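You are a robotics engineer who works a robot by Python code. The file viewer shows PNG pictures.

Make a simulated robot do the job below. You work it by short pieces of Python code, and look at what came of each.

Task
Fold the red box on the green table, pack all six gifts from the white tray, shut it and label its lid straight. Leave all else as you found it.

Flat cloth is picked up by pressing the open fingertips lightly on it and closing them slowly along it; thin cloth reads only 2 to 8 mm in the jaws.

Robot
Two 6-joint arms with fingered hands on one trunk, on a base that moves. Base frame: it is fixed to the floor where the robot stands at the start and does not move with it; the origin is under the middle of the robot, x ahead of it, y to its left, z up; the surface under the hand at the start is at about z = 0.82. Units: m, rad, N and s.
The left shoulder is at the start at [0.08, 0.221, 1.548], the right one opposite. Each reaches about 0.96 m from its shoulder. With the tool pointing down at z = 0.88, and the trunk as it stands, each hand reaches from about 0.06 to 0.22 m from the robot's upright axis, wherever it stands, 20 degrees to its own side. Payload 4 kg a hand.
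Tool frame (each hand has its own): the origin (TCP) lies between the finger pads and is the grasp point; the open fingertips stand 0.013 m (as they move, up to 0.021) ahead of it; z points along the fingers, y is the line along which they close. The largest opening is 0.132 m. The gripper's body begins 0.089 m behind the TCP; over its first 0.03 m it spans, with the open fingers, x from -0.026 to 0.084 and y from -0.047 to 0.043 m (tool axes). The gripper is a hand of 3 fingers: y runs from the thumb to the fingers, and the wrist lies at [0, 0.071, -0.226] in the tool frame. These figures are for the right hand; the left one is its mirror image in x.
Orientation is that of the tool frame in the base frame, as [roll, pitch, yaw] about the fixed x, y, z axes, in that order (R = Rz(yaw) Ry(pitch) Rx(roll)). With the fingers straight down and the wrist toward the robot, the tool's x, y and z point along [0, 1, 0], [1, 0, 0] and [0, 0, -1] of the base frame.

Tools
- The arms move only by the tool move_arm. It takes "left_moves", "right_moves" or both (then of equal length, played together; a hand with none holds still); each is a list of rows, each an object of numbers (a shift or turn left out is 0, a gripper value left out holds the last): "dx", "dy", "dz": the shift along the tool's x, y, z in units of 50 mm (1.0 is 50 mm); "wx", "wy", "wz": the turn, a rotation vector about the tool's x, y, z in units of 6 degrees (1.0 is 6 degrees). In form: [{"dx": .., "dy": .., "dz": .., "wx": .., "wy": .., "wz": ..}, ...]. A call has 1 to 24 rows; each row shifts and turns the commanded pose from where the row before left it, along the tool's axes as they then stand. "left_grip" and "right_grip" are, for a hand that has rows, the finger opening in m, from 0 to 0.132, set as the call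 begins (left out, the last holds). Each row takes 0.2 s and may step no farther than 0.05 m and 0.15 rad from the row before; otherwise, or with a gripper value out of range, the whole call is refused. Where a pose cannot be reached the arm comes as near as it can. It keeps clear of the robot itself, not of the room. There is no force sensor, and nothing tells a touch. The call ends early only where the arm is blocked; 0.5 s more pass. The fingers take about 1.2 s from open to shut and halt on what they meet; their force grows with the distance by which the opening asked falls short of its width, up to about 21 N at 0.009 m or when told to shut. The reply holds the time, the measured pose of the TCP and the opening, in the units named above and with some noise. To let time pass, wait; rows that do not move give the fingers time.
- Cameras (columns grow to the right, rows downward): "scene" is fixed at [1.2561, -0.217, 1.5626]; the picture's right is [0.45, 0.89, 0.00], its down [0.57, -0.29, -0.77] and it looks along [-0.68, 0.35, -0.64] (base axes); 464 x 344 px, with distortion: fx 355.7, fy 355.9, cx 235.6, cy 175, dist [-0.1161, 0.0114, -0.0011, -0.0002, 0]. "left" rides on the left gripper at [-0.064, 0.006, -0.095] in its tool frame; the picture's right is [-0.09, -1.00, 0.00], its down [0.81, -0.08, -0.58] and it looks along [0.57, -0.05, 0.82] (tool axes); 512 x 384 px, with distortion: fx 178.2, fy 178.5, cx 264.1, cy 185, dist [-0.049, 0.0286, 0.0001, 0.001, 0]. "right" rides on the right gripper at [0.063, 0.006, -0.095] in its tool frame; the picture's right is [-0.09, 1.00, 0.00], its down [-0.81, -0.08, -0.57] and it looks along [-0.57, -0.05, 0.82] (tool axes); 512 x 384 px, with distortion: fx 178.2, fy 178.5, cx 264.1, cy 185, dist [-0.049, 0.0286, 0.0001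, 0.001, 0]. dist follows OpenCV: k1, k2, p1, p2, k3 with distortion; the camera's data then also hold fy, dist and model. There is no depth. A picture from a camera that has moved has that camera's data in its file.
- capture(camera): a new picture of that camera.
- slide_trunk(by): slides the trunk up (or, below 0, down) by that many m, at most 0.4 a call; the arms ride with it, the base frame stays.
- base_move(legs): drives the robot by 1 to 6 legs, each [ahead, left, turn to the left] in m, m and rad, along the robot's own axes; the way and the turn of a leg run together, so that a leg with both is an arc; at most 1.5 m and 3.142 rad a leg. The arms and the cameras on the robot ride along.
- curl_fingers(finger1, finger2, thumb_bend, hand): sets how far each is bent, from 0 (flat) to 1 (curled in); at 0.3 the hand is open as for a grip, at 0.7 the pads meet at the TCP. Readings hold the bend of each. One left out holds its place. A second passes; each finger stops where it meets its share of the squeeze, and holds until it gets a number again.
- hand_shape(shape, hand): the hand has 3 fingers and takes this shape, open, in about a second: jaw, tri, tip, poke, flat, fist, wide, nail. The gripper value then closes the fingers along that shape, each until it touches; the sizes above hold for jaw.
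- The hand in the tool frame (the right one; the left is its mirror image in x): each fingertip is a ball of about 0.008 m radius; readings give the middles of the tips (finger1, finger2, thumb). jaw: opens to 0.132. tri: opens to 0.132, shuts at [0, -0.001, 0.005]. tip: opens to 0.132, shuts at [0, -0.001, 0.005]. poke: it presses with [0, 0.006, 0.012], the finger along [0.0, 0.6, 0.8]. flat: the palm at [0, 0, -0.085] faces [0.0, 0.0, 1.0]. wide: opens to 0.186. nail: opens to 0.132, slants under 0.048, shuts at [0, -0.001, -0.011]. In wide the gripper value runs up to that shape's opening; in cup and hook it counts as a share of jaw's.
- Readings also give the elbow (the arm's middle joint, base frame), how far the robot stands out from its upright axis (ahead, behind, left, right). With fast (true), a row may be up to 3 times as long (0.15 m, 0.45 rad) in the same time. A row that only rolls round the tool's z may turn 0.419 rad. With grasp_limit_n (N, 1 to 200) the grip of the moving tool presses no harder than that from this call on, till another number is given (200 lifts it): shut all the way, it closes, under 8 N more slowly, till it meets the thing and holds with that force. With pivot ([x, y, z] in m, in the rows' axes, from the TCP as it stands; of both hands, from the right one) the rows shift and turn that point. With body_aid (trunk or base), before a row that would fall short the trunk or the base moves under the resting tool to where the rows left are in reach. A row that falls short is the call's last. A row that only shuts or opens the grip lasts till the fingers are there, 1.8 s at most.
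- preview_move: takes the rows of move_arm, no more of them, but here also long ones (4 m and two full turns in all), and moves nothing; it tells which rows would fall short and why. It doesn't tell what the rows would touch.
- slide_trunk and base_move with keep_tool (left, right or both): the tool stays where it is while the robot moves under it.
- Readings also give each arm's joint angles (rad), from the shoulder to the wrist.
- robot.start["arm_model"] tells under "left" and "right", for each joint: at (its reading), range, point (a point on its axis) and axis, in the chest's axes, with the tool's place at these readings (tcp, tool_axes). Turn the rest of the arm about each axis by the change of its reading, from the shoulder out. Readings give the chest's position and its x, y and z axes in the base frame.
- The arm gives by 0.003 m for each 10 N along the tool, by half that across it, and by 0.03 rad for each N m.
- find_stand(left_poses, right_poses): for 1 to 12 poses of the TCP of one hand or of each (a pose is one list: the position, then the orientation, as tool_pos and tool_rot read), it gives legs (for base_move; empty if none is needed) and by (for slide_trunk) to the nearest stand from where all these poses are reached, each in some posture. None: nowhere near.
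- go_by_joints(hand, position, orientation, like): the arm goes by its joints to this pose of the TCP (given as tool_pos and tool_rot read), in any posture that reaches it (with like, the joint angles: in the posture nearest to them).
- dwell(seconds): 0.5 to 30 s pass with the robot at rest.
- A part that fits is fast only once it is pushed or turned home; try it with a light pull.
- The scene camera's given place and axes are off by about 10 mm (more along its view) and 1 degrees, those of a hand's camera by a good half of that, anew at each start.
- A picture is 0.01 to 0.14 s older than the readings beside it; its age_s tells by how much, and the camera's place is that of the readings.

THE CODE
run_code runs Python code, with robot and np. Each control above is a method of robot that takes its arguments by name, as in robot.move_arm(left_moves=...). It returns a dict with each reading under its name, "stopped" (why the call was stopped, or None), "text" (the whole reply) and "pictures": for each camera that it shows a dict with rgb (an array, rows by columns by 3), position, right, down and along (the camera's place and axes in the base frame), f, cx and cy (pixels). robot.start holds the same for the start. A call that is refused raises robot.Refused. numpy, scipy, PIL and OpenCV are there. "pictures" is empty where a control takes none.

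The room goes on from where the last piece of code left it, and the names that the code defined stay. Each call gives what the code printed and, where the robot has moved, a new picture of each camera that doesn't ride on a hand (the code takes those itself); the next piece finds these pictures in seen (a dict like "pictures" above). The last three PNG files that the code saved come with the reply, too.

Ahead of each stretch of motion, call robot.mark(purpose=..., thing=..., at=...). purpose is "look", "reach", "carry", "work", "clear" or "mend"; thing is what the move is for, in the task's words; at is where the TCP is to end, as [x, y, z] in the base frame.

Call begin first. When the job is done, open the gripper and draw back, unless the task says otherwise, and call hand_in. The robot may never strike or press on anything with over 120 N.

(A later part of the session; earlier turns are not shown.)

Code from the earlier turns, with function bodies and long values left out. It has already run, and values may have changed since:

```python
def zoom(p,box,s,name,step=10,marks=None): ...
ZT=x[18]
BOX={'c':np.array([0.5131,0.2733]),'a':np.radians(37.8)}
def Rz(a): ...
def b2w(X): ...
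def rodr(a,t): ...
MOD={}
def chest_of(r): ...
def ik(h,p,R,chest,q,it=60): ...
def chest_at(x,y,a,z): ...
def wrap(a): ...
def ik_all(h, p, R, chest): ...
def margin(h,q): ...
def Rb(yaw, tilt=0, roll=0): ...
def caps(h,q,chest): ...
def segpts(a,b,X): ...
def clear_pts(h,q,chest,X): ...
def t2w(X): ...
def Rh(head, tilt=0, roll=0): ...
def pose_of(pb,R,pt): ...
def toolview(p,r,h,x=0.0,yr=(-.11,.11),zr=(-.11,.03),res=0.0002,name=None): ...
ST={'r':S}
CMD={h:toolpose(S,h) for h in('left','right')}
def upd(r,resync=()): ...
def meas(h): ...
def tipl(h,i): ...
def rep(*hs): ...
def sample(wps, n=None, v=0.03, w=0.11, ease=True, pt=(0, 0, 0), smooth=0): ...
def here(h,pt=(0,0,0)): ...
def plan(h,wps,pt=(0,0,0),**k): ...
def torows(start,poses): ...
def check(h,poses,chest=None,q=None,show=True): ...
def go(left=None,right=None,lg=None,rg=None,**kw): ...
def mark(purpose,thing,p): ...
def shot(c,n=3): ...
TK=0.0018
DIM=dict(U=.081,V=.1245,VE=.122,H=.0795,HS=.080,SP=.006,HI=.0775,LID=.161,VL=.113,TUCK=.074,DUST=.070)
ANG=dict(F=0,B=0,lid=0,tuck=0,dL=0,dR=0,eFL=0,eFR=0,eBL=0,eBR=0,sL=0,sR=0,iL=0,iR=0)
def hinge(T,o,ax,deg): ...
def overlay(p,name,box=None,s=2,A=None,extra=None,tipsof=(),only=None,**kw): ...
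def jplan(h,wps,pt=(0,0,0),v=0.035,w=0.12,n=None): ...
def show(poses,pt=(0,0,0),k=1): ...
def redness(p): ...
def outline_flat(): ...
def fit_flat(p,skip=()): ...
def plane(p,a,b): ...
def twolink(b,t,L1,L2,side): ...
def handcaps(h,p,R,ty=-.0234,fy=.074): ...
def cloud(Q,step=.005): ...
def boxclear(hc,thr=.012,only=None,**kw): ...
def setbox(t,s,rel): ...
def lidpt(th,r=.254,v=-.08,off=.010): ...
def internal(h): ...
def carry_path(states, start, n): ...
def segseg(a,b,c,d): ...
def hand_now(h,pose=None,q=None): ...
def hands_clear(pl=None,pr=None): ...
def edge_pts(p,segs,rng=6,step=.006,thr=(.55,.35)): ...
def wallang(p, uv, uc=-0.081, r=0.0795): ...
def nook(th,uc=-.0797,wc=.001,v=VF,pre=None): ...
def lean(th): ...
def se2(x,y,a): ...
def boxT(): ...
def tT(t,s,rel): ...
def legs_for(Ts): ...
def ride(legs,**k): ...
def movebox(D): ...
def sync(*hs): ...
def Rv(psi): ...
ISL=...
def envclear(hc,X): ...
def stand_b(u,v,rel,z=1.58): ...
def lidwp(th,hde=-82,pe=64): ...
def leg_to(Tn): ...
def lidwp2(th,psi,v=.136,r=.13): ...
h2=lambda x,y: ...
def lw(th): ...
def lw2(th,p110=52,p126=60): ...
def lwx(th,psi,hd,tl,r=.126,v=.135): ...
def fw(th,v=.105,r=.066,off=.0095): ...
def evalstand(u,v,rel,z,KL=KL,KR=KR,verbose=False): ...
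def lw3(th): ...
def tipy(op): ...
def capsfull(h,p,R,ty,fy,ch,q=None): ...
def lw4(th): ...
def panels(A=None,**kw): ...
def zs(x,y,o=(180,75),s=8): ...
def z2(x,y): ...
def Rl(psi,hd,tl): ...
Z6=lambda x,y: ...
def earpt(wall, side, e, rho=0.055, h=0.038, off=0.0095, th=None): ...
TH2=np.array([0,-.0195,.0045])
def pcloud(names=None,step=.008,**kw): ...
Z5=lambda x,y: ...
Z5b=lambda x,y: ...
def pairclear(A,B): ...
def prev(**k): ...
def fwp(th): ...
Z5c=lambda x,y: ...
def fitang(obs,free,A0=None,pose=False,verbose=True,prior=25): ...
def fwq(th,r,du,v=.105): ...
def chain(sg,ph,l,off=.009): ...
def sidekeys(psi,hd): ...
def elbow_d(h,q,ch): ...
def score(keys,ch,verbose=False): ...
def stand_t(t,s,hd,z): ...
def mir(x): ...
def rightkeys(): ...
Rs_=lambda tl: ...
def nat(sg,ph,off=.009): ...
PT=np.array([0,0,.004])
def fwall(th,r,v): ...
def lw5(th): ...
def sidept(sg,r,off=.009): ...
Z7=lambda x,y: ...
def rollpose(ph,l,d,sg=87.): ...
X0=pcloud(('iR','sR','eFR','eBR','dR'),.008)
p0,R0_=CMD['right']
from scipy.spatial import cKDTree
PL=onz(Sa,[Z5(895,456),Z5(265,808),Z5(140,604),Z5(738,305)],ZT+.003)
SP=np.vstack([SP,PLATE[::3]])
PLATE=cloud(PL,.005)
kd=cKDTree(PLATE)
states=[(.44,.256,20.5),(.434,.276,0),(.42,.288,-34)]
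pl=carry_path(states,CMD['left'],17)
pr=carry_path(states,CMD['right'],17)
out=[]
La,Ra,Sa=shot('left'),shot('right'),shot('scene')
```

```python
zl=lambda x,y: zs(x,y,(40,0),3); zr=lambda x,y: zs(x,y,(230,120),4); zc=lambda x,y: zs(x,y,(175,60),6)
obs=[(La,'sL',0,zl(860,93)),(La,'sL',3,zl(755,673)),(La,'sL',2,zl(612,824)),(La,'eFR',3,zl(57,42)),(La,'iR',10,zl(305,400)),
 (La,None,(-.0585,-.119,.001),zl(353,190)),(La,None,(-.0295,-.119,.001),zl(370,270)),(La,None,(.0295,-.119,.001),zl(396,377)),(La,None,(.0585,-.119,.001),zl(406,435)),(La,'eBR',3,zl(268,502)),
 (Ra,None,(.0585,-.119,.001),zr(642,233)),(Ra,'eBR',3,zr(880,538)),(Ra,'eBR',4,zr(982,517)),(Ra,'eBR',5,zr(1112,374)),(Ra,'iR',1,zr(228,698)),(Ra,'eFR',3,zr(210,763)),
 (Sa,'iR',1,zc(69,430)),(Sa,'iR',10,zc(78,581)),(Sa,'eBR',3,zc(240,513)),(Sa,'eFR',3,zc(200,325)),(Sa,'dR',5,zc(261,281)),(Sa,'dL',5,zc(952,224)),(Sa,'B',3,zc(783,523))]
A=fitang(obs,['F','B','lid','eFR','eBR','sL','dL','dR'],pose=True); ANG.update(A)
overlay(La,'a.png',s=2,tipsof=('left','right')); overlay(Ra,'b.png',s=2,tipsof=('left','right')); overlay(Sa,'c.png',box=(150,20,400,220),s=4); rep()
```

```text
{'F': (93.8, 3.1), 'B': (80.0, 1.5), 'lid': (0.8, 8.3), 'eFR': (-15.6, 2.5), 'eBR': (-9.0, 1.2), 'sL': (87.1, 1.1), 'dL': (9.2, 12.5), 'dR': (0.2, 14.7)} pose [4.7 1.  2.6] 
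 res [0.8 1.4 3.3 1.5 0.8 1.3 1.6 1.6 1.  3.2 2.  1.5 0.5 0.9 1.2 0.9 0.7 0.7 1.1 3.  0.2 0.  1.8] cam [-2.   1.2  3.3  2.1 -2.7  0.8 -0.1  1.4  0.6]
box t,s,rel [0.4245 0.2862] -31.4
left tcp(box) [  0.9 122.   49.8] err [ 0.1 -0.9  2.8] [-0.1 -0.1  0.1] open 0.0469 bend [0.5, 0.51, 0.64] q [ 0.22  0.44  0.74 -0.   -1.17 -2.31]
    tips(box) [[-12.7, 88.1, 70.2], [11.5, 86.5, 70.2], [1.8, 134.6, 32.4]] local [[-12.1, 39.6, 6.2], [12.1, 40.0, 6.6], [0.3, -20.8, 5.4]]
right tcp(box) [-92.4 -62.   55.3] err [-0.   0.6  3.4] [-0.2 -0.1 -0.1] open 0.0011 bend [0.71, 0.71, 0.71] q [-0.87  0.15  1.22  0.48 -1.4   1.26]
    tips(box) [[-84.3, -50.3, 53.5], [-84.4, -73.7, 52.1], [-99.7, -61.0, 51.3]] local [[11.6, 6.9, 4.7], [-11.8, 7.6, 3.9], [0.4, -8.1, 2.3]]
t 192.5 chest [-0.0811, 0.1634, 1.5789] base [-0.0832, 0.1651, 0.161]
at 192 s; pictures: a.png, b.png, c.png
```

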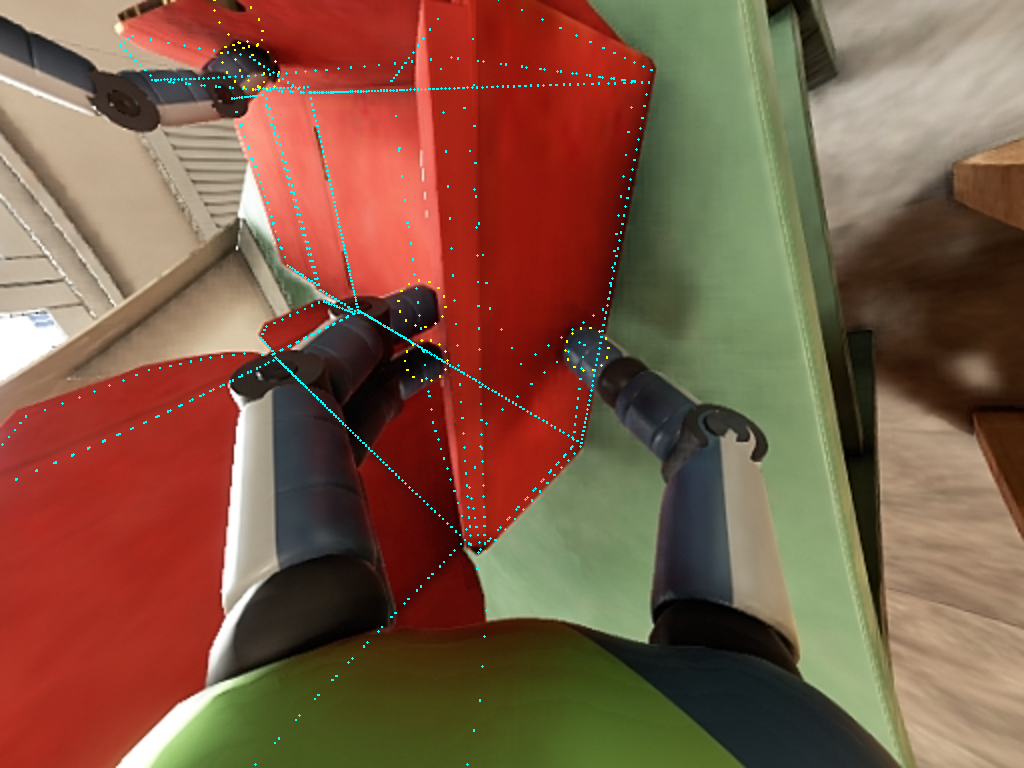

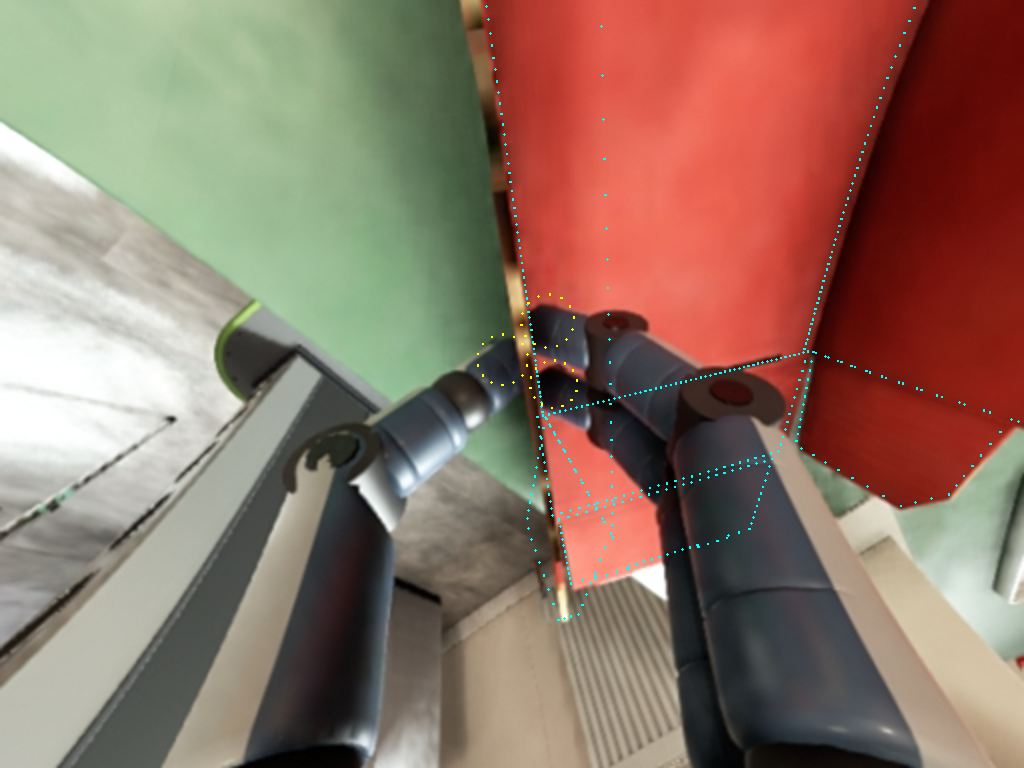

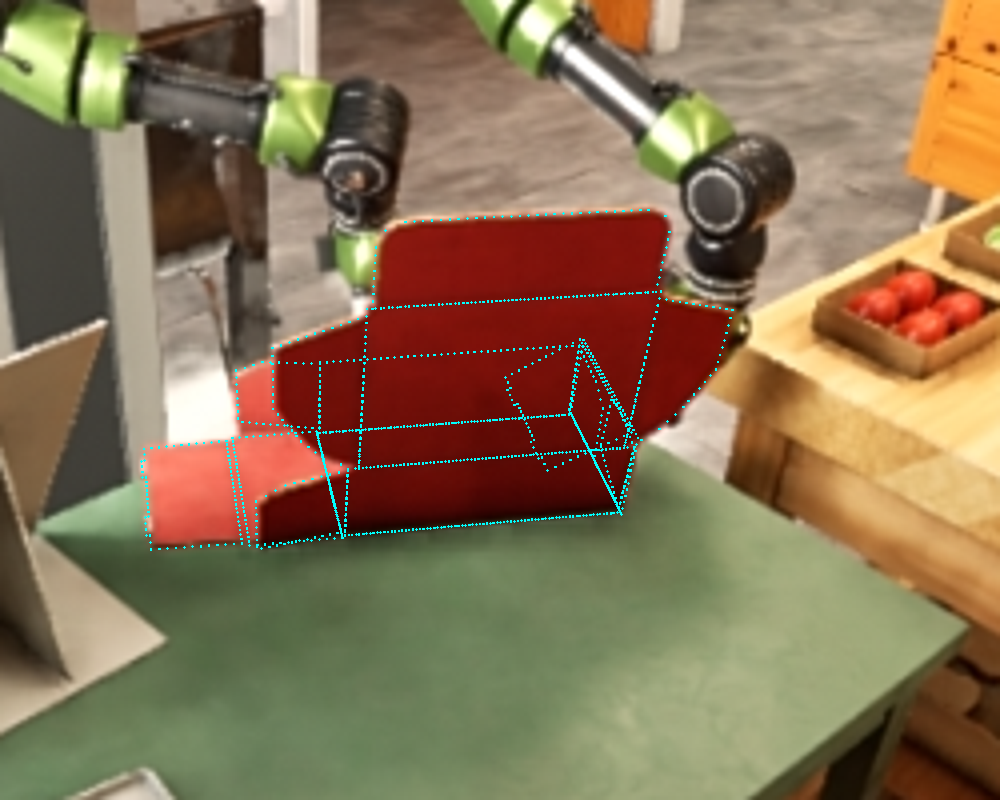

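```python
A=fitang(obs,['B','eFR','eBR','sL'],A0=dict(ANG,F=79),pose=True); ANG.update(A)
def Rside(r,sgn=1,yaw=0,lean=0):
    # tool z toward +v and down (r from the vertical), closing along u (sgn=+1: fingers at the back)
    z=np.array([0,np.sin(np.radians(r)),-np.cos(np.radians(r))]); y=np.array([sgn,0,0.]); x=np.cross(y,z)
    return Rz(BOX['a']+np.radians(yaw))@rodr([0,-1,0],np.radians(lean))@np.c_[x,y,z]
ch=chest_of(ST['r'])
for sgn in(1,-1):
  for r in(35,45,55,65):
    for v in(-.19,-.112,-.07):
        p,R=pose_of((0,v,.036),Rside(r,sgn),PT); sol=ik_all('right',p,R,ch)
        s=''
        for q in sol: s+=' | q %s m %.2f el %.3f st %.3f'%(np.round(q,2),margin('right',q),elbow_d('right',q,ch),clear_pts('right',q,ch,SP))
        print(sgn,r,v,s)
print(MOD['right']['rng'].T)
```

```text
{'B': (79.9, 0.6), 'eFR': (-3.5, 0.9), 'eBR': (-9.1, 1.0), 'sL': (87.2, 1.1)} pose [-0.1 -0.  -0. ] 
 res [1.  1.5 3.5 3.6 0.8 1.2 1.6 1.5 1.  3.1 2.  1.6 0.7 0.5 1.  1.4 0.6 0.6 1.  1.6 0.3 0.1 1.7] cam [-1.9  1.5  3.7  2.  -3.   1.  -0.1  1.6  0.7]
box t,s,rel [0.4244 0.2862] -31.42
1 35 -0.19  | q [-0.15 -0.12  1.32 -2.32  1.59 -2.89] m 0.11 el 0.202 st 0.006 | q [-0.15 -0.12  1.32  0.82 -1.59  0.25] m 0.42 el 0.202 st 0.006
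1 35 -0.112  | q [-0.33  0.03  1.16 -2.26  1.45 -2.79] m 0.21 el 0.233 st 0.026 | q [-0.33  0.03  1.16  0.88 -1.45  0.35] m 0.55 el 0.233 st 0.026
1 35 -0.07  | q [-0.41  0.12  1.05 -2.23  1.39 -2.76] m 0.24 el 0.253 st 0.060 | q [-0.41  0.12  1.05  0.91 -1.39  0.38] m 0.62 el 0.253 st 0.060
1 45 -0.19  | q [-0.06 -0.12  1.24 -2.22  1.58 -3.12] m -0.12 el 0.200 st 0.011 | q [-0.06 -0.12  1.24  0.92 -1.58  0.02] m 0.43 el 0.200 st 0.011
1 45 -0.112  | q [-0.27  0.01  1.1  -2.14  1.42 -3.02] m -0.02 el 0.231 st 0.006 | q [-0.27  0.01  1.1   1.   -1.42  0.12] m 0.59 el 0.231 st 0.006
1 45 -0.07  | q [-0.35  0.1   0.99 -2.1   1.35 -3.  ] m 0.00 el 0.250 st 0.037 | q [-0.35  0.1   0.99  1.04 -1.35  0.14] m 0.66 el 0.250 st 0.037
1 55 -0.19  | q [ 0.02 -0.1   1.1  -2.13  1.59  2.92] m 0.08 el 0.206 st 0.006 | q [ 0.02 -0.1   1.1   1.01 -1.59 -0.22] m 0.42 el 0.206 st 0.006
1 55 -0.112  | q [-0.21  0.02  0.97 -2.01  1.41  3.  ] m 0.00 el 0.237 st -0.008 | q [-0.21  0.02  0.97  1.13 -1.41 -0.14] m 0.59 el 0.237 st -0.008
1 55 -0.07  | q [-0.3   0.11  0.86 -1.96  1.33  3.01] m -0.01 el 0.257 st 0.020 | q [-0.3   0.11  0.86  1.18 -1.33 -0.13] m 0.67 el 0.257 st 0.020
1 65 -0.19  | q [ 0.09 -0.03  0.9  -2.05  1.61  2.66] m 0.34 el 0.227 st -0.006 | q [ 0.09 -0.03  0.9   1.09 -1.61 -0.48] m 0.40 el 0.227 st -0.006
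1 65 -0.112  | q [-0.15  0.09  0.75 -1.89  1.43  2.71] m 0.30 el 0.258 st -0.019 | q [-0.15  0.09  0.75  1.25 -1.43 -0.44] m 0.57 el 0.258 st -0.019
1 65 -0.07  | q [-0.26  0.19  0.6  -1.82  1.35  2.69] m 0.31 el 0.282 st 0.008 | q [-0.26  0.19  0.6   1.32 -1.35 -0.45] m 0.57 el 0.282 st 0.008
-1 35 -0.19  | q [-0.57 -0.36  1.52  2.29  0.47  1.92] m 0.57 el 0.200 st 0.079 | q [-0.57 -0.36  1.52 -0.85 -0.47 -1.22] m 0.80 el 0.200 st 0.079
-1 35 -0.112  | q [-0.71 -0.18  1.38  2.25  0.59  2.03] m 0.62 el 0.203 st 0.135 | q [-0.71 -0.18  1.38 -0.9  -0.59 -1.11] m 0.97 el 0.203 st 0.135
-1 35 -0.07  | q [-0.76 -0.08  1.28  2.23  0.63  2.08] m 0.63 el 0.206 st 0.169 | q [-0.76 -0.08  1.28 -0.91 -0.63 -1.06] m 1.07 el 0.206 st 0.168
-1 45 -0.19  | q [-0.49 -0.38  1.44  1.92  0.24  2.36] m 0.65 el 0.193 st 0.070 | q [-0.49 -0.38  1.44 -1.22 -0.24 -0.79] m 0.77 el 0.193 st 0.070
-1 45 -0.112  | q [-0.67 -0.22  1.32  1.95  0.4   2.41] m 0.59 el 0.201 st 0.118 | q [-0.67 -0.22  1.32 -1.19 -0.4  -0.73] m 0.94 el 0.201 st 0.118
-1 45 -0.07  | q [-0.73 -0.12  1.23  1.95  0.46  2.44] m 0.56 el 0.205 st 0.151 | q [-0.73 -0.12  1.23 -1.19 -0.46 -0.7 ] m 1.04 el 0.205 st 0.151
-1 55 -0.19  | q [-0.39 -0.37  1.32  0.53  0.18 -2.47] m 0.53 el 0.183 st 0.058 | q [-0.39 -0.37  1.32 -2.61 -0.18  0.67] m 0.25 el 0.183 st 0.058
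-1 55 -0.112  | q [-0.62 -0.22  1.21  1.26  0.31 -3.09] m -0.09 el 0.199 st 0.104 | q [-0.62 -0.22  1.21 -1.88 -0.31  0.05] m 0.93 el 0.199 st 0.104
-1 55 -0.07  | q [-0.69 -0.12  1.13  1.37  0.37  3.12] m -0.11 el 0.204 st 0.129 | q [-0.69 -0.12  1.13 -1.77 -0.37 -0.03] m 1.03 el 0.204 st 0.129
-1 65 -0.19  | q [-0.3  -0.33  1.15 -0.09  0.41 -1.79] m 0.83 el 0.175 st 0.046 | q [-0.3  -0.33  1.15  3.05 -0.41  1.35] m -0.19 el 0.175 st 0.046
-1 65 -0.112  | q [-0.58 -0.18  1.05  0.56  0.43 -2.3 ] m 0.70 el 0.199 st 0.085 | q [-0.58 -0.18  1.05 -2.58 -0.43  0.84] m 0.28 el 0.199 st 0.085
-1 65 -0.07  | q [-0.66 -0.09  0.95  0.73  0.46 -2.43] m 0.57 el 0.207 st 0.097 | q [-0.66 -0.09  0.95 -2.41 -0.46  0.71] m 0.45 el 0.207 st 0.097
[[-1.8675 -1.1519  0.0349 -2.8623 -2.0071 -3.002 ]
 [ 1.8675  2.1642  2.5656  2.8623  2.0071  3.002 ]]
at 192 s; pictures: none, as the robot has not moved
```

```python
print(DIM,TK)
def tipz(y): y=abs(y); return .005 if y<=.075 else .005-.018*((y-.075)/.027)**1.5
def hcw(h,p,R,ty,fy):
    out=handcaps(h,p,R,-.03,.03); T=lambda v:p+R@np.array(v)
    b=[0,-.032,-.085];t=[0,ty,tipz(ty)-.0006];k=twolink(b,t,.0495,.0505,-1); out['th1']=(T(b),T(k),.012);out['th2']=(T(k),T(t),.0085)
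    for i,x in enumerate((.012,-.012)):
        b=[x,.029,-.085];t=[x,fy,tipz(fy)];k=twolink(b,t,.053,.049,1); out['f%da'%i]=(T(b),T(k),.012);out['f%db'%i]=(T(k),T(t),.0085)
    return out
for y in(.01,.03,.05,.06,.075,.09,.102):
    print(y,np.round(np.array(twolink([0,.029,-.085],[0,y,tipz(y)],.053,.049,1))*1000),np.round(np.array(twolink([0,-.032,-.085],[0,-y,tipz(y)],.0495,.0505,-1))*1000))
def earcontact(hc,name,e0,**kw):
    # smallest angle >= e0 at which the ear is free of the hand
    for e in np.arange(e0,181,1.):
        X=b2w(cloud(panels(**dict(kw,**{name:e}))[name],.004)); d,k=envclear(hc,X)
        if d>=.001: return e,(kl if e>e0 else None)
        kl=k
    return 181,kl
ANG.update(eFL=88,eBL=87)
r=42; R=Rside(r,-1); eF,eB=-3.5,-9
for u,v,w,op in[(0,-.215,.04,.186),(0,-.2,.04,.186),(0,-.19,.04,.186),(0,-.185,.04,.186),(0,-.185,.04,.16),(0,-.185,.04,.13),(0,-.18,.04,.11),(0,-.17,.04,.09),(0,-.16,.04,.08),(0,-.14,.04,.07),(0,-.12,.04,.07),(0,-.1,.04,.07),(0,-.08,.04,.07),(0,-.07,.04,.07),(0,-.07,.04,.1),(0,-.07,.04,.12),(0,-.07,.04,.13),(0,-.07,.04,.14)]:
    p,_=pose_of((u,v,w),R,PT); hc=hcw('right',p,R,-tipy(op),tipy(op))
    eF,kF=earcontact(hc,'eFR',eF); eB,kB=earcontact(hc,'eBR',eB)
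    print((u,v,w,op),'eF',eF,kF,'eB',eB,kB,boxclear(hc,.008,only=['F','B','lid','dR','sR','iR','base']),pairclear(hc,hand_now('left')))
```

```text
{'U': 0.081, 'V': 0.1245, 'VE': 0.122, 'H': 0.0795, 'HS': 0.08, 'SP': 0.006, 'HI': 0.0775, 'LID': 0.161, 'VL': 0.113, 'TUCK': 0.074, 'DUST': 0.07} 0.0018
0.01 [  0.  41. -33.] [  0. -39. -36.]
0.03 [  0.  53. -38.] [  0. -53. -40.]
0.05 [  0.  61. -43.] [  0. -60. -44.]
0.06 [  0.  63. -44.] [  0. -62. -45.]
0.075 [  0.  59. -41.] [  0. -57. -42.]
0.09 [  0.  62. -44.] [  0. -62. -46.]
0.102 [  0.  68. -49.] [  0. -68. -51.]
(0, -0.215, 0.04, 0.186) eF -3.5 None eB -9.0 None [] (0.301, 'f1b', 'f1b')
(0, -0.2, 0.04, 0.186) eF 3.5 f1b eB -9.0 None [] (0.287, 'f1b', 'f1b')
(0, -0.19, 0.04, 0.186) eF 8.5 f1b eB 3.0 th2 [] (0.277, 'f1b', 'f1b')
(0, -0.185, 0.04, 0.186) eF 11.5 f1b eB 7.0 th2 [] (0.273, 'f1b', 'f1b')
(0, -0.185, 0.04, 0.16) eF 23.5 f1b eB 17.0 th2 [] (0.262, 'f1b', 'f1b')
(0, -0.185, 0.04, 0.13) eF 28.5 f1b eB 23.0 th2 [] (0.255, 'f1b', 'f1b')
(0, -0.18, 0.04, 0.11) eF 37.5 f1b eB 31.0 th2 [] (0.248, 'f1b', 'f1b')
(0, -0.17, 0.04, 0.09) eF 53.5 f1b eB 44.0 th2 [] (0.236, 'f1b', 'f1b')
(0, -0.16, 0.04, 0.08) eF 65.5 f1b eB 56.0 th2 [] (0.226, 'f1b', 'f1b')
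(0, -0.14, 0.04, 0.07) eF 90.5 f1b eB 79.0 th2 [] (0.205, 'f1b', 'f1b')
(0, -0.12, 0.04, 0.07) eF 115.5 f1b eB 105.0 th2 [] (0.186, 'f1b', 'f1b')
(0, -0.1, 0.04, 0.07) eF 134.5 f1b eB 128.0 th2 [] (0.166, 'f1b', 'f1b')
(0, -0.08, 0.04, 0.07) eF 146.5 f1b eB 143.0 th2 [] (0.147, 'f1b', 'f1b')
(0, -0.07, 0.04, 0.07) eF 150.5 f1b eB 148.0 th2 [] (0.137, 'f1b', 'f1b')
(0, -0.07, 0.04, 0.1) eF 161.5 f1b eB 160.0 th2 [] (0.141, 'f1b', 'f1b')
(0, -0.07, 0.04, 0.12) eF 169.5 f1b eB 170.0 th2 [] (0.144, 'f1b', 'f1b')
(0, -0.07, 0.04, 0.13) eF 175.5 f0b eB 175.0 th2 [('f0b', 'F', 5), ('f1b', 'F', 8), ('th2', 'B', 6)] (0.146, 'f1b', 'f1b')
(0, -0.07, 0.04, 0.14) eF 181 f0b eB 180.0 th2 [('f0b', 'F', 0), ('f1b', 'F', 3), ('th2', 'B', 1)] (0.148, 'f1b', 'f1b')
at 192 s; pictures: none, as the robot has not moved
```

```python
def itp(e,pts): return float(np.interp(e,*zip(*pts)))
wF=[]; EF=[-8,5,20,40,60,80,100,120,140,158,173]
for e in EF:
    wF.append((earpt('F','R',e,rho=.056,h=.034),Rh(itp(e,[(-8,25),(90,75),(173,102)]),itp(e,[(-8,32),(60,48),(173,48)]))))
ch=chest_of(ST['r']); LH=hand_now('left')
def chk(wps,states,h='right',pt=TH2,ty=-.0195,fy=.09,thr=.01,other=None):
    for (pb,R),kw in zip(wps,states):
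        p,_=pose_of(pb,R,pt); hc=hcw(h,p,R,ty,fy); c2,q=capsfull(h,p,R,ty,fy,ch)
        if q is None: print('unreachable',pb); continue
        hc['wrist']=c2['wrist']; hc['fore']=c2['fore']
        print(np.round(np.array(pb)*1000).astype(int),kw,'q',np.round(q,2),'st',envclear(hc,SP)[0],'oh',pairclear(hc,other or LH)[0],'tb',round(min(min(a[2],b[2])-r for a,b,r in hc.values())-ZT,3),boxclear(hc,thr,**kw))
chk(wF,[dict(eFR=max(e,-3.5)) for e in EF])
print()
EB=[-22,-9,5,20,40,60,80,100,120,140,158,173]; wB=[(earpt('B','R',e,rho=.058,h=.036),Rl(itp(e,[(-22,15),(30,25),(90,25),(173,30)]),itp(e,[(-22,110),(60,94),(173,90)]),51)) for e in EB]
chk(wB,[dict(eFR=88,eBR=max(e,-9)) for e in EB])
```

```text
[-104 -176   31] {'eFR': -3.5} q [-1.01 -0.16  1.52  0.12 -1.43  1.03] st 0.22 oh 0.177 tb 0.023 [('th2', 'eFR', 5)]
[ -92 -179   34] {'eFR': 5} q [-0.99 -0.19  1.55  0.07 -1.41  0.9 ] st 0.22 oh 0.19 tb 0.025 [('th2', 'eFR', 1)]
[ -77 -178   36] {'eFR': 20} q [-0.95 -0.23  1.57  0.02 -1.36  0.75] st 0.211 oh 0.192 tb 0.028 [('th2', 'eFR', 1)]
[ -59 -171   40] {'eFR': 40} q [-0.89 -0.26  1.59 -0.03 -1.28  0.52] st 0.189 oh 0.184 tb 0.031 [('th2', 'eFR', 1)]
[ -45 -158   43] {'eFR': 60} q [-0.81 -0.28  1.59 -0.04 -1.18  0.26] st 0.167 oh 0.174 tb 0.034 [('th2', 'eFR', 1)]
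[ -35 -141   45] {'eFR': 80} q [-0.72 -0.23  1.56  0.   -1.18 -0.02] st 0.156 oh 0.155 tb 0.036 [('th2', 'eFR', 1)]
[ -32 -122   45] {'eFR': 100} q [-0.68 -0.18  1.51  0.03 -1.2  -0.21] st 0.15 oh 0.136 tb 0.037 [('th2', 'eFR', 1)]
[ -35 -102   45] {'eFR': 120} q [-0.67 -0.13  1.46  0.05 -1.2  -0.34] st 0.149 oh 0.119 tb 0.036 [('th2', 'eFR', 1)]
[-45 -85  43] {'eFR': 140} q [-0.69 -0.08  1.41  0.06 -1.2  -0.44] st 0.155 oh 0.103 tb 0.034 [('th2', 'eFR', 1)]
[-58 -74  40] {'eFR': 158} q [-0.71 -0.05  1.37  0.07 -1.2  -0.53] st 0.163 oh 0.096 tb 0.032 [('th2', 'eFR', 1)]
[-72 -68  37] {'eFR': 173} q [-0.73 -0.04  1.34  0.08 -1.19 -0.6 ] st 0.17 oh 0.099 tb 0.029 [('th2', 'F', 8), ('th2', 'eFR', 1)]

[ 117 -172   31] {'eFR': 88, 'eBR': -9} q [-0.18 -0.02  1.3   0.03 -1.02 -1.3 ] st -0.008 oh 0.196 tb 0.023 [('f1b', 'lid', 6), ('f0a', 'dR', 10), ('f1a', 'dR', -10), ('f1b', 'dR', -5)]
[ 105 -178   33] {'eFR': 88, 'eBR': -9} q [-0.21 -0.09  1.37 -0.02 -0.98 -1.21] st 0.014 oh 0.197 tb 0.025 [('th2', 'eBR', 1), ('f1a', 'dR', 3), ('f1b', 'dR', 9)]
[  92 -181   36] {'eFR': 88, 'eBR': 5} q [-0.26 -0.16  1.43 -0.08 -0.93 -1.08] st 0.034 oh 0.197 tb 0.027 [('th2', 'eBR', 1)]
[  77 -180   38] {'eFR': 88, 'eBR': 20} q [-0.34 -0.21  1.48 -0.17 -0.88 -0.92] st 0.049 oh 0.193 tb 0.03 [('th2', 'eBR', 1)]
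[  58 -173   42] {'eFR': 88, 'eBR': 40} q [-0.45 -0.25  1.5  -0.27 -0.87 -0.69] st 0.072 oh 0.186 tb 0.033 [('th2', 'eBR', 1)]
[  43 -159   44] {'eFR': 88, 'eBR': 60} q [-0.55 -0.26  1.5  -0.33 -0.88 -0.49] st 0.093 oh 0.174 tb 0.036 [('th2', 'eBR', 1)]
[  33 -141   46] {'eFR': 88, 'eBR': 80} q [-0.62 -0.23  1.49 -0.36 -0.91 -0.4 ] st 0.114 oh 0.157 tb 0.038 [('th2', 'eBR', 1)]
[  29 -121   47] {'eFR': 88, 'eBR': 100} q [-0.67 -0.19  1.45 -0.39 -0.93 -0.32] st 0.133 oh 0.138 tb 0.038 [('th2', 'eBR', 1)]
[  33 -101   46] {'eFR': 88, 'eBR': 120} q [-0.71 -0.14  1.39 -0.43 -0.93 -0.26] st 0.149 oh 0.118 tb 0.038 [('th2', 'eBR', 1)]
[ 43 -84  44] {'eFR': 88, 'eBR': 140} q [-0.71 -0.09  1.33 -0.47 -0.91 -0.22] st 0.159 oh 0.101 tb 0.036 [('th2', 'eBR', 1)]
[ 57 -72  42] {'eFR': 88, 'eBR': 158} q [-0.7  -0.04  1.26 -0.49 -0.89 -0.2 ] st 0.158 oh 0.088 tb 0.033 [('cam', 'eFR', -2), ('th2', 'eBR', 1)]
[ 71 -66  39] {'eFR': 88, 'eBR': 173} q [-0.68 -0.01  1.21 -0.52 -0.86 -0.19] st 0.154 oh 0.08 tb 0.031 [('cam', 'eFR', -9), ('th1', 'B', 8), ('th2', 'B', 8), ('th1', 'eBR', 7), ('th2', 'eBR', 1)]
at 192 s; pictures: none, as the robot has not moved
```

```python
wB=[(earpt('B','R',e,rho=.058,h=.036),Rl(itp(e,[(-22,36),(-9,35),(30,26),(90,17),(173,16)]),itp(e,[(-22,106),(60,94),(173,82)]),itp(e,[(-22,52),(173,46)]))) for e in EB]
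chk(wB,[dict(eFR=88,eBR=max(e,-9)) for e in EB])
# back out of the front ear along its arc, then round the tip of the back ear
wT=[(earpt('F','R',e,rho=.056,h=.034),Rh(itp(e,[(70,96),(173,102)]),48)) for e in(150,125,100)]+[((-.025,-.15,.045),Rl(4,98,49)),((.02,-.195,.04),Rl(18,102,51)),((.075,-.222,.033),Rl(30,105,52)),((.108,-.217,.031),Rl(36,106,52)),((.121,-.197,.031),Rl(37,106,52))]
print(); chk(wT,[dict(eFR=e) for e in(150,125,100,88,88,88,88,88)])
```

```text
[ 117 -172   31] {'eFR': 88, 'eBR': -9} q [-0.34 -0.16  1.36 -0.41 -0.69 -0.85] st 0.041 oh 0.188 tb 0.023 []
[ 105 -178   33] {'eFR': 88, 'eBR': -9} q [-0.36 -0.2   1.4  -0.41 -0.71 -0.79] st 0.044 oh 0.191 tb 0.025 [('th2', 'eBR', 0)]
[  92 -181   36] {'eFR': 88, 'eBR': 5} q [-0.37 -0.22  1.44 -0.36 -0.76 -0.78] st 0.048 oh 0.193 tb 0.027 [('th2', 'eBR', 1)]
[  77 -180   38] {'eFR': 88, 'eBR': 20} q [-0.4  -0.24  1.47 -0.31 -0.82 -0.74] st 0.056 oh 0.192 tb 0.03 [('th2', 'eBR', 1)]
[  58 -173   42] {'eFR': 88, 'eBR': 40} q [-0.46 -0.25  1.5  -0.28 -0.89 -0.65] st 0.074 oh 0.184 tb 0.033 [('th2', 'eBR', 1)]
[  43 -159   44] {'eFR': 88, 'eBR': 60} q [-0.53 -0.24  1.51 -0.26 -0.95 -0.55] st 0.092 oh 0.172 tb 0.036 [('th2', 'eBR', 1)]
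[  33 -141   46] {'eFR': 88, 'eBR': 80} q [-0.57 -0.21  1.5  -0.23 -1.01 -0.48] st 0.111 oh 0.155 tb 0.038 [('th2', 'eBR', 1)]
[  29 -121   47] {'eFR': 88, 'eBR': 100} q [-0.62 -0.16  1.46 -0.22 -1.05 -0.4 ] st 0.13 oh 0.135 tb 0.038 [('th2', 'eBR', 1)]
[  33 -101   46] {'eFR': 88, 'eBR': 120} q [-0.65 -0.1   1.41 -0.24 -1.07 -0.33] st 0.142 oh 0.114 tb 0.038 [('th2', 'eBR', 1)]
[ 43 -84  44] {'eFR': 88, 'eBR': 140} q [-0.65 -0.05  1.35 -0.24 -1.07 -0.28] st 0.147 oh 0.095 tb 0.036 [('th2', 'eBR', 1)]
[ 57 -72  42] {'eFR': 88, 'eBR': 158} q [-0.64  0.01  1.28 -0.24 -1.07 -0.26] st 0.146 oh 0.084 tb 0.033 [('cam', 'eFR', 8), ('th2', 'eBR', 1)]
[ 71 -66  39] {'eFR': 88, 'eBR': 173} q [-0.62  0.04  1.23 -0.24 -1.06 -0.24] st 0.143 oh 0.081 tb 0.031 [('th2', 'B', 8), ('th2', 'eBR', 1)]

[-52 -78  41] {'eFR': 150} q [-0.67 -0.05  1.37  0.08 -1.21 -0.63] st 0.15 oh 0.1 tb 0.033 [('th2', 'eFR', 1)]
[-37 -98  44] {'eFR': 125} q [-0.61 -0.09  1.42  0.09 -1.22 -0.67] st 0.13 oh 0.115 tb 0.036 [('th2', 'eFR', 1)]
[ -32 -122   45] {'eFR': 100} q [-0.57 -0.14  1.47  0.09 -1.23 -0.68] st 0.117 oh 0.136 tb 0.037 [('th2', 'eFR', 1)]
[ -25 -150   45] {'eFR': 88} q [-0.53 -0.22  1.54  0.05 -1.17 -0.72] st 0.112 oh 0.165 tb 0.037 []
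[  20 -195   40] {'eFR': 88} q [-0.41 -0.31  1.58 -0.11 -0.95 -0.87] st 0.07 oh 0.208 tb 0.032 []
[  75 -222   33] {'eFR': 88} q [-0.26 -0.31  1.51 -0.23 -0.74 -1.01] st 0.021 oh 0.233 tb 0.025 []
[ 108 -217   31] {'eFR': 88} q [-0.24 -0.26  1.44 -0.34 -0.64 -0.98] st 0.01 oh 0.229 tb 0.023 []
[ 121 -197   31] {'eFR': 88} q [-0.27 -0.21  1.39 -0.39 -0.65 -0.92] st 0.02 oh 0.212 tb 0.023 []
at 192 s; pictures: none, as the robot has not moved
```

```python
mark('work','front right ear of the red box',pose_of(*wF[-1],TH2)[0])
upd(robot.curl_fingers(finger1=.14,finger2=.14,thumb_bend=.62,hand='right')); rep('right')
pre=[((-.113,-.125,.04),Rh(12,23,2)),((-.109,-.166,.032),Rh(22,31))]
P1=plan('right',pre+wF,pt=TH2,v=.022,w=.12,smooth=1); show(P1,TH2); check('right',P1); print(len(P1)); prev(right=P1)
```

```text
right tcp(box) [-93.5 -62.   50.7] err [-1.2  0.7 -1.2] [-0.2 -0.  -0.1] open 0.0648 bend [0.4, 0.4, 0.62] q [-0.87  0.15  1.21  0.49 -1.39  1.25]
    tips(box) [[-35.8, -52.3, 57.0], [-36.4, -75.8, 54.8], [-113.7, -60.7, 42.0]] local [[11.7, 57.1, 8.0], [-11.9, 57.1, 7.8], [-0.1, -21.7, 3.9]]
t 193.8 chest [-0.0805, 0.1623, 1.5786] base [-0.0832, 0.1651, 0.161]
[[-111, -73, 43], [-111, -90, 42], [-112, -110, 41], [-112, -131, 38], [-110, -152, 35], [-104, -169, 33], [-95, -177, 33], [-84, -178, 35], [-73, -176, 37], [-62, -171, 39], [-53, -165, 41], [-45, -157, 43], [-38, -146, 44], [-34, -132, 45], [-34, -116, 45], [-40, -98, 44], [-50, -83, 42], [-62, -73, 39], [-72, -68, 37]]
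right 19 rows: ik err 0.0000 margin 0.54 max step 0.18 stand clear 0.137 (row 14) min|q6| 1.18 end q [-0.73 -0.03  1.34  0.08 -1.19 -0.59]
19
every row is in reach
right
at 194 s; pictures: scene
```

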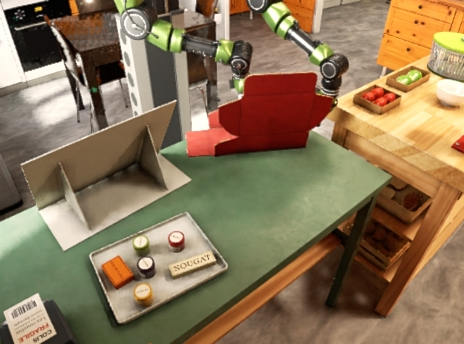

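```python
La,Ra,Sa=shot('left'),shot('right'),seen['scene']
overlay(La,'a.png',s=2,tipsof=('left','right')); overlay(Ra,'b.png',s=2,tipsof=('right',)); overlay(shot('scene'),'c.png',box=(150,20,400,220),s=4)
```

```text
at 194 s; pictures: a.png, b.png, c.png
```

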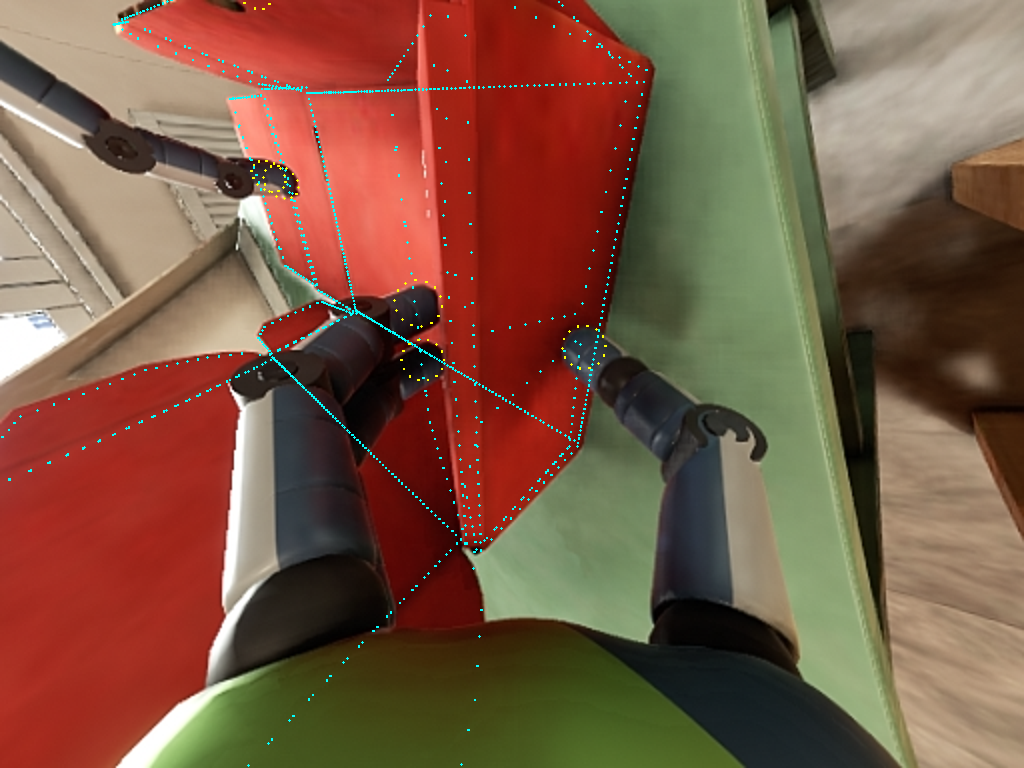

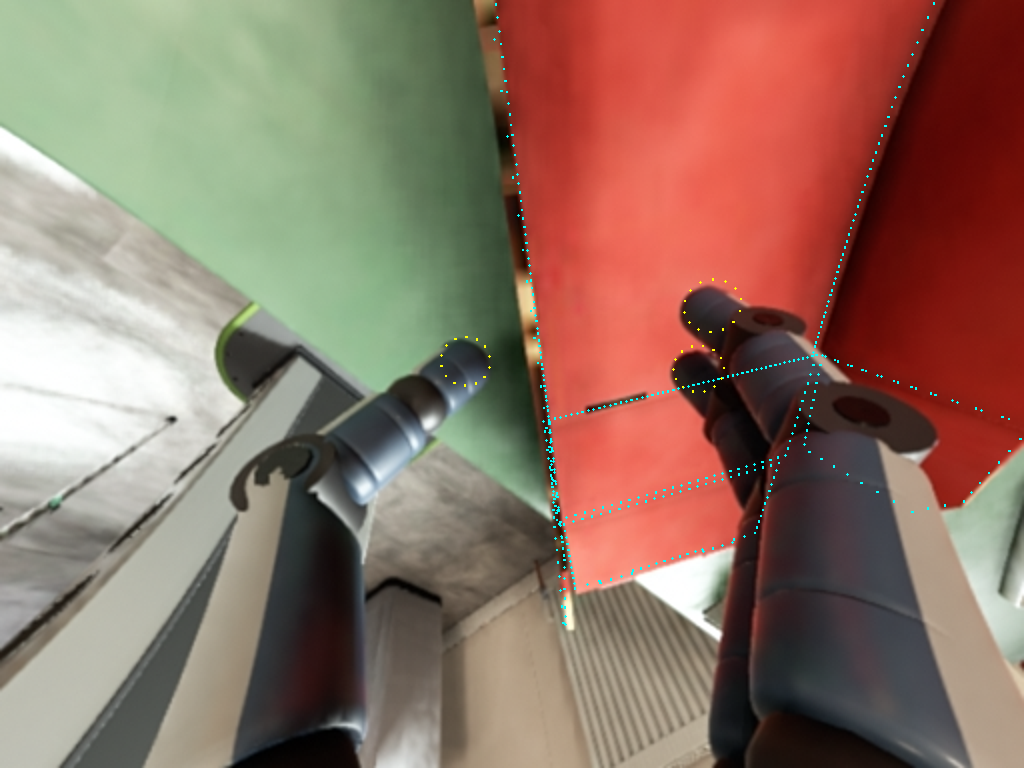

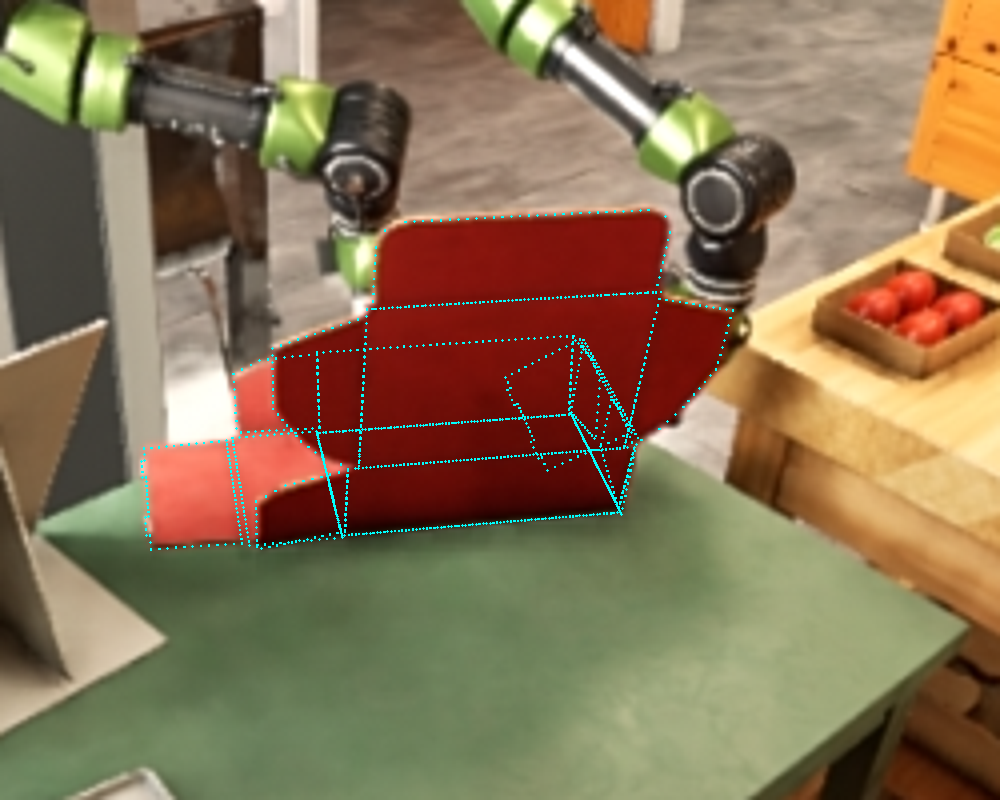

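```python
go(right=P1); rep()
La,Ra=shot('left'),shot('right')
overlay(La,'a.png',s=2,tipsof=('left','right'),eFR=173); overlay(Ra,'b.png',s=2,tipsof=('right',),eFR=173); overlay(shot('scene'),'c.png',box=(150,20,400,220),s=4,eFR=173)
```

```text
left tcp(box) [  2.6 122.6  50.3] err [ 1.7 -0.4  3.3] [ 0.1 -0.  -0.2] open 0.0441 bend [0.53, 0.53, 0.64] q [ 0.21  0.43  0.75 -0.01 -1.17 -2.31]
    tips(box) [[-10.9, 92.2, 68.5], [13.2, 90.7, 67.9], [3.6, 136.3, 33.6]] local [[-12.0, 35.5, 5.6], [12.1, 35.4, 6.3], [0.4, -21.2, 4.2]]
right tcp(box) [-76.5 -58.9  54.2] err [-2.9 -0.8 -0.8] [-0.3 -0.1  0. ] open 0.1016 bend [0.13, 0.13, 0.62] q [-0.74 -0.05  1.36  0.08 -1.19 -0.58]
    tips(box) [[-100.5, -3.8, 123.9], [-76.8, 1.2, 123.3], [-74.2, -71.1, 32.2]] local [[12.0, 91.2, -3.3], [-12.2, 90.7, -3.0], [0.3, -24.6, 5.6]]
t 198.3 chest [-0.0808, 0.1645, 1.5785] base [-0.0832, 0.1651, 0.161]
at 198 s; pictures: scene, a.png, b.png, c.png
```

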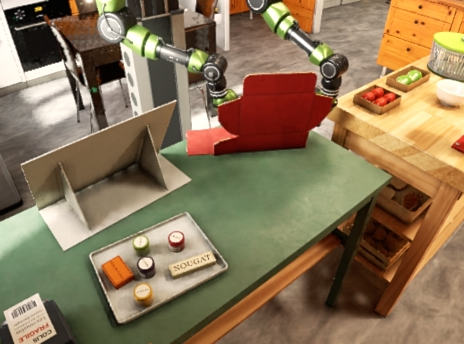

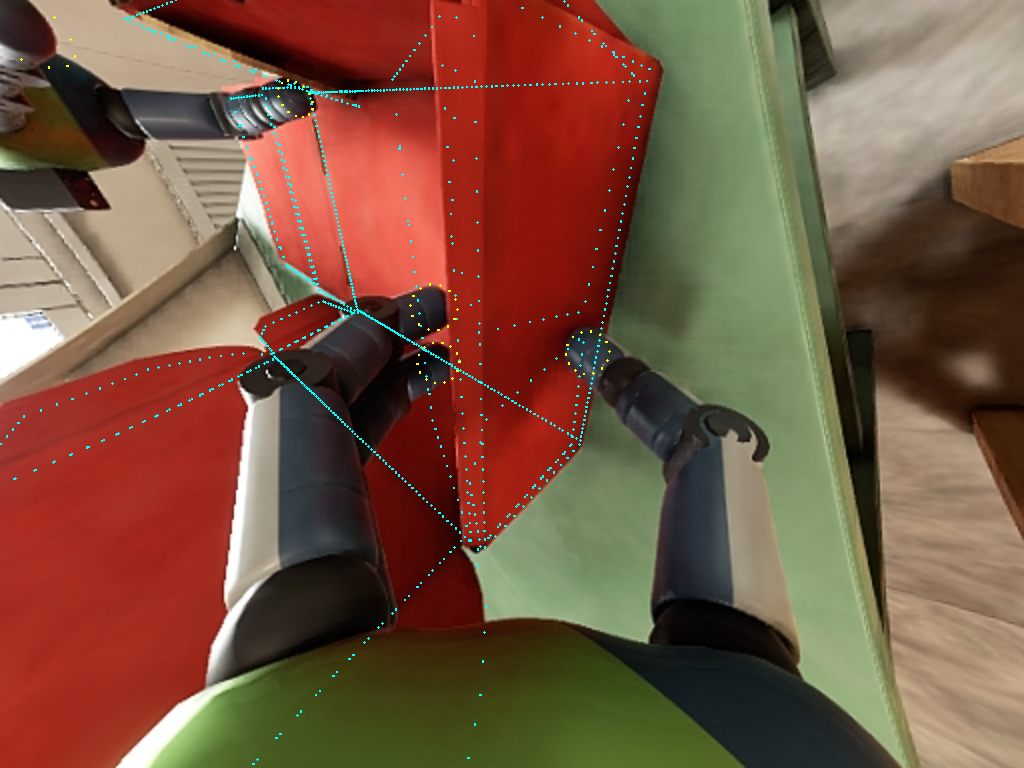

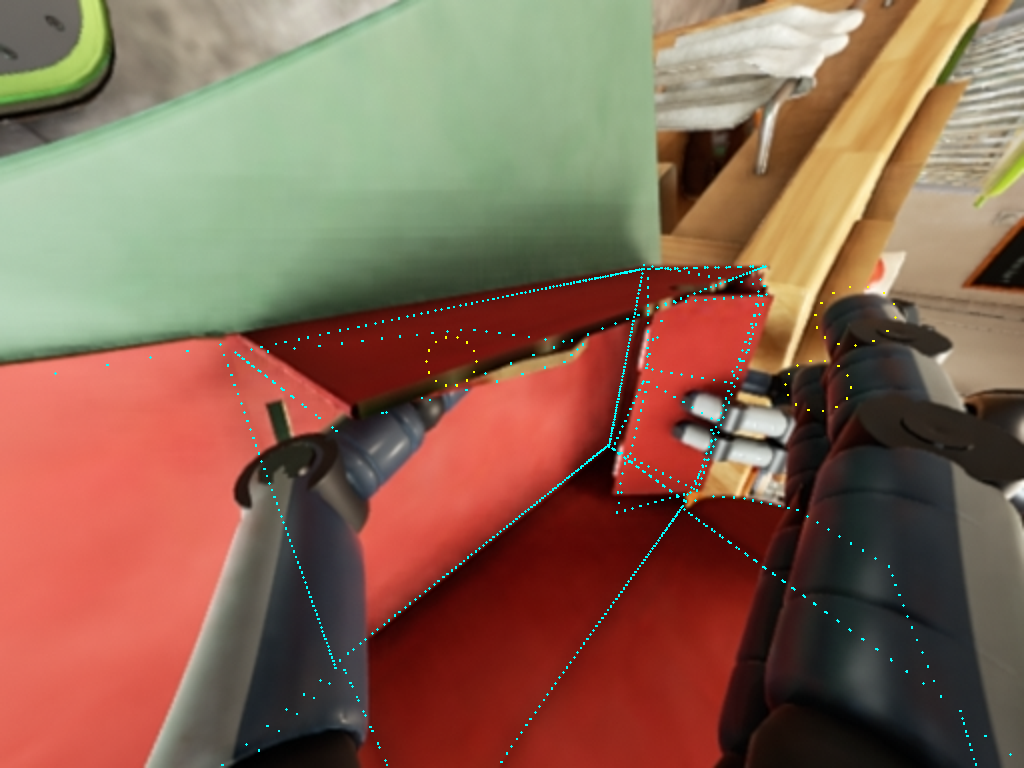

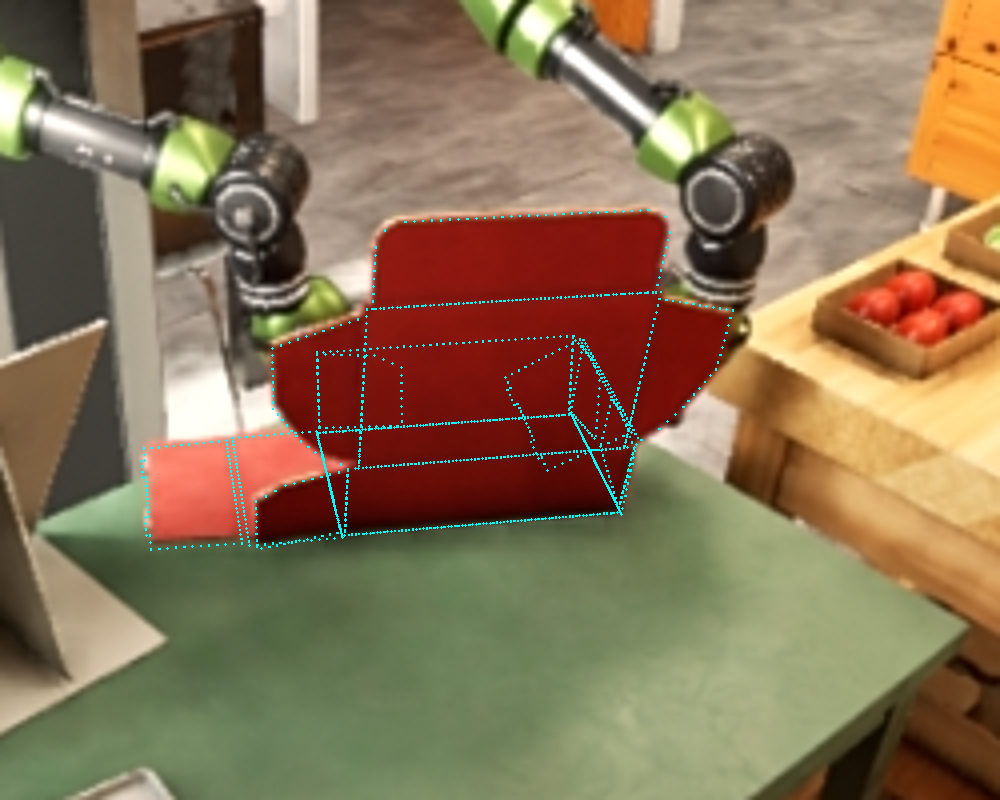

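```python
Sa=shot('scene')
zoom(La,(90,0,350,300),3,'a.png',step=20); zoom(Ra,(100,110,420,280),4,'b.png',step=20); zoom(Sa,(175,60,355,170),6,'c.png')
```

```text
at 198 s; pictures: a.png, b.png, c.png
```

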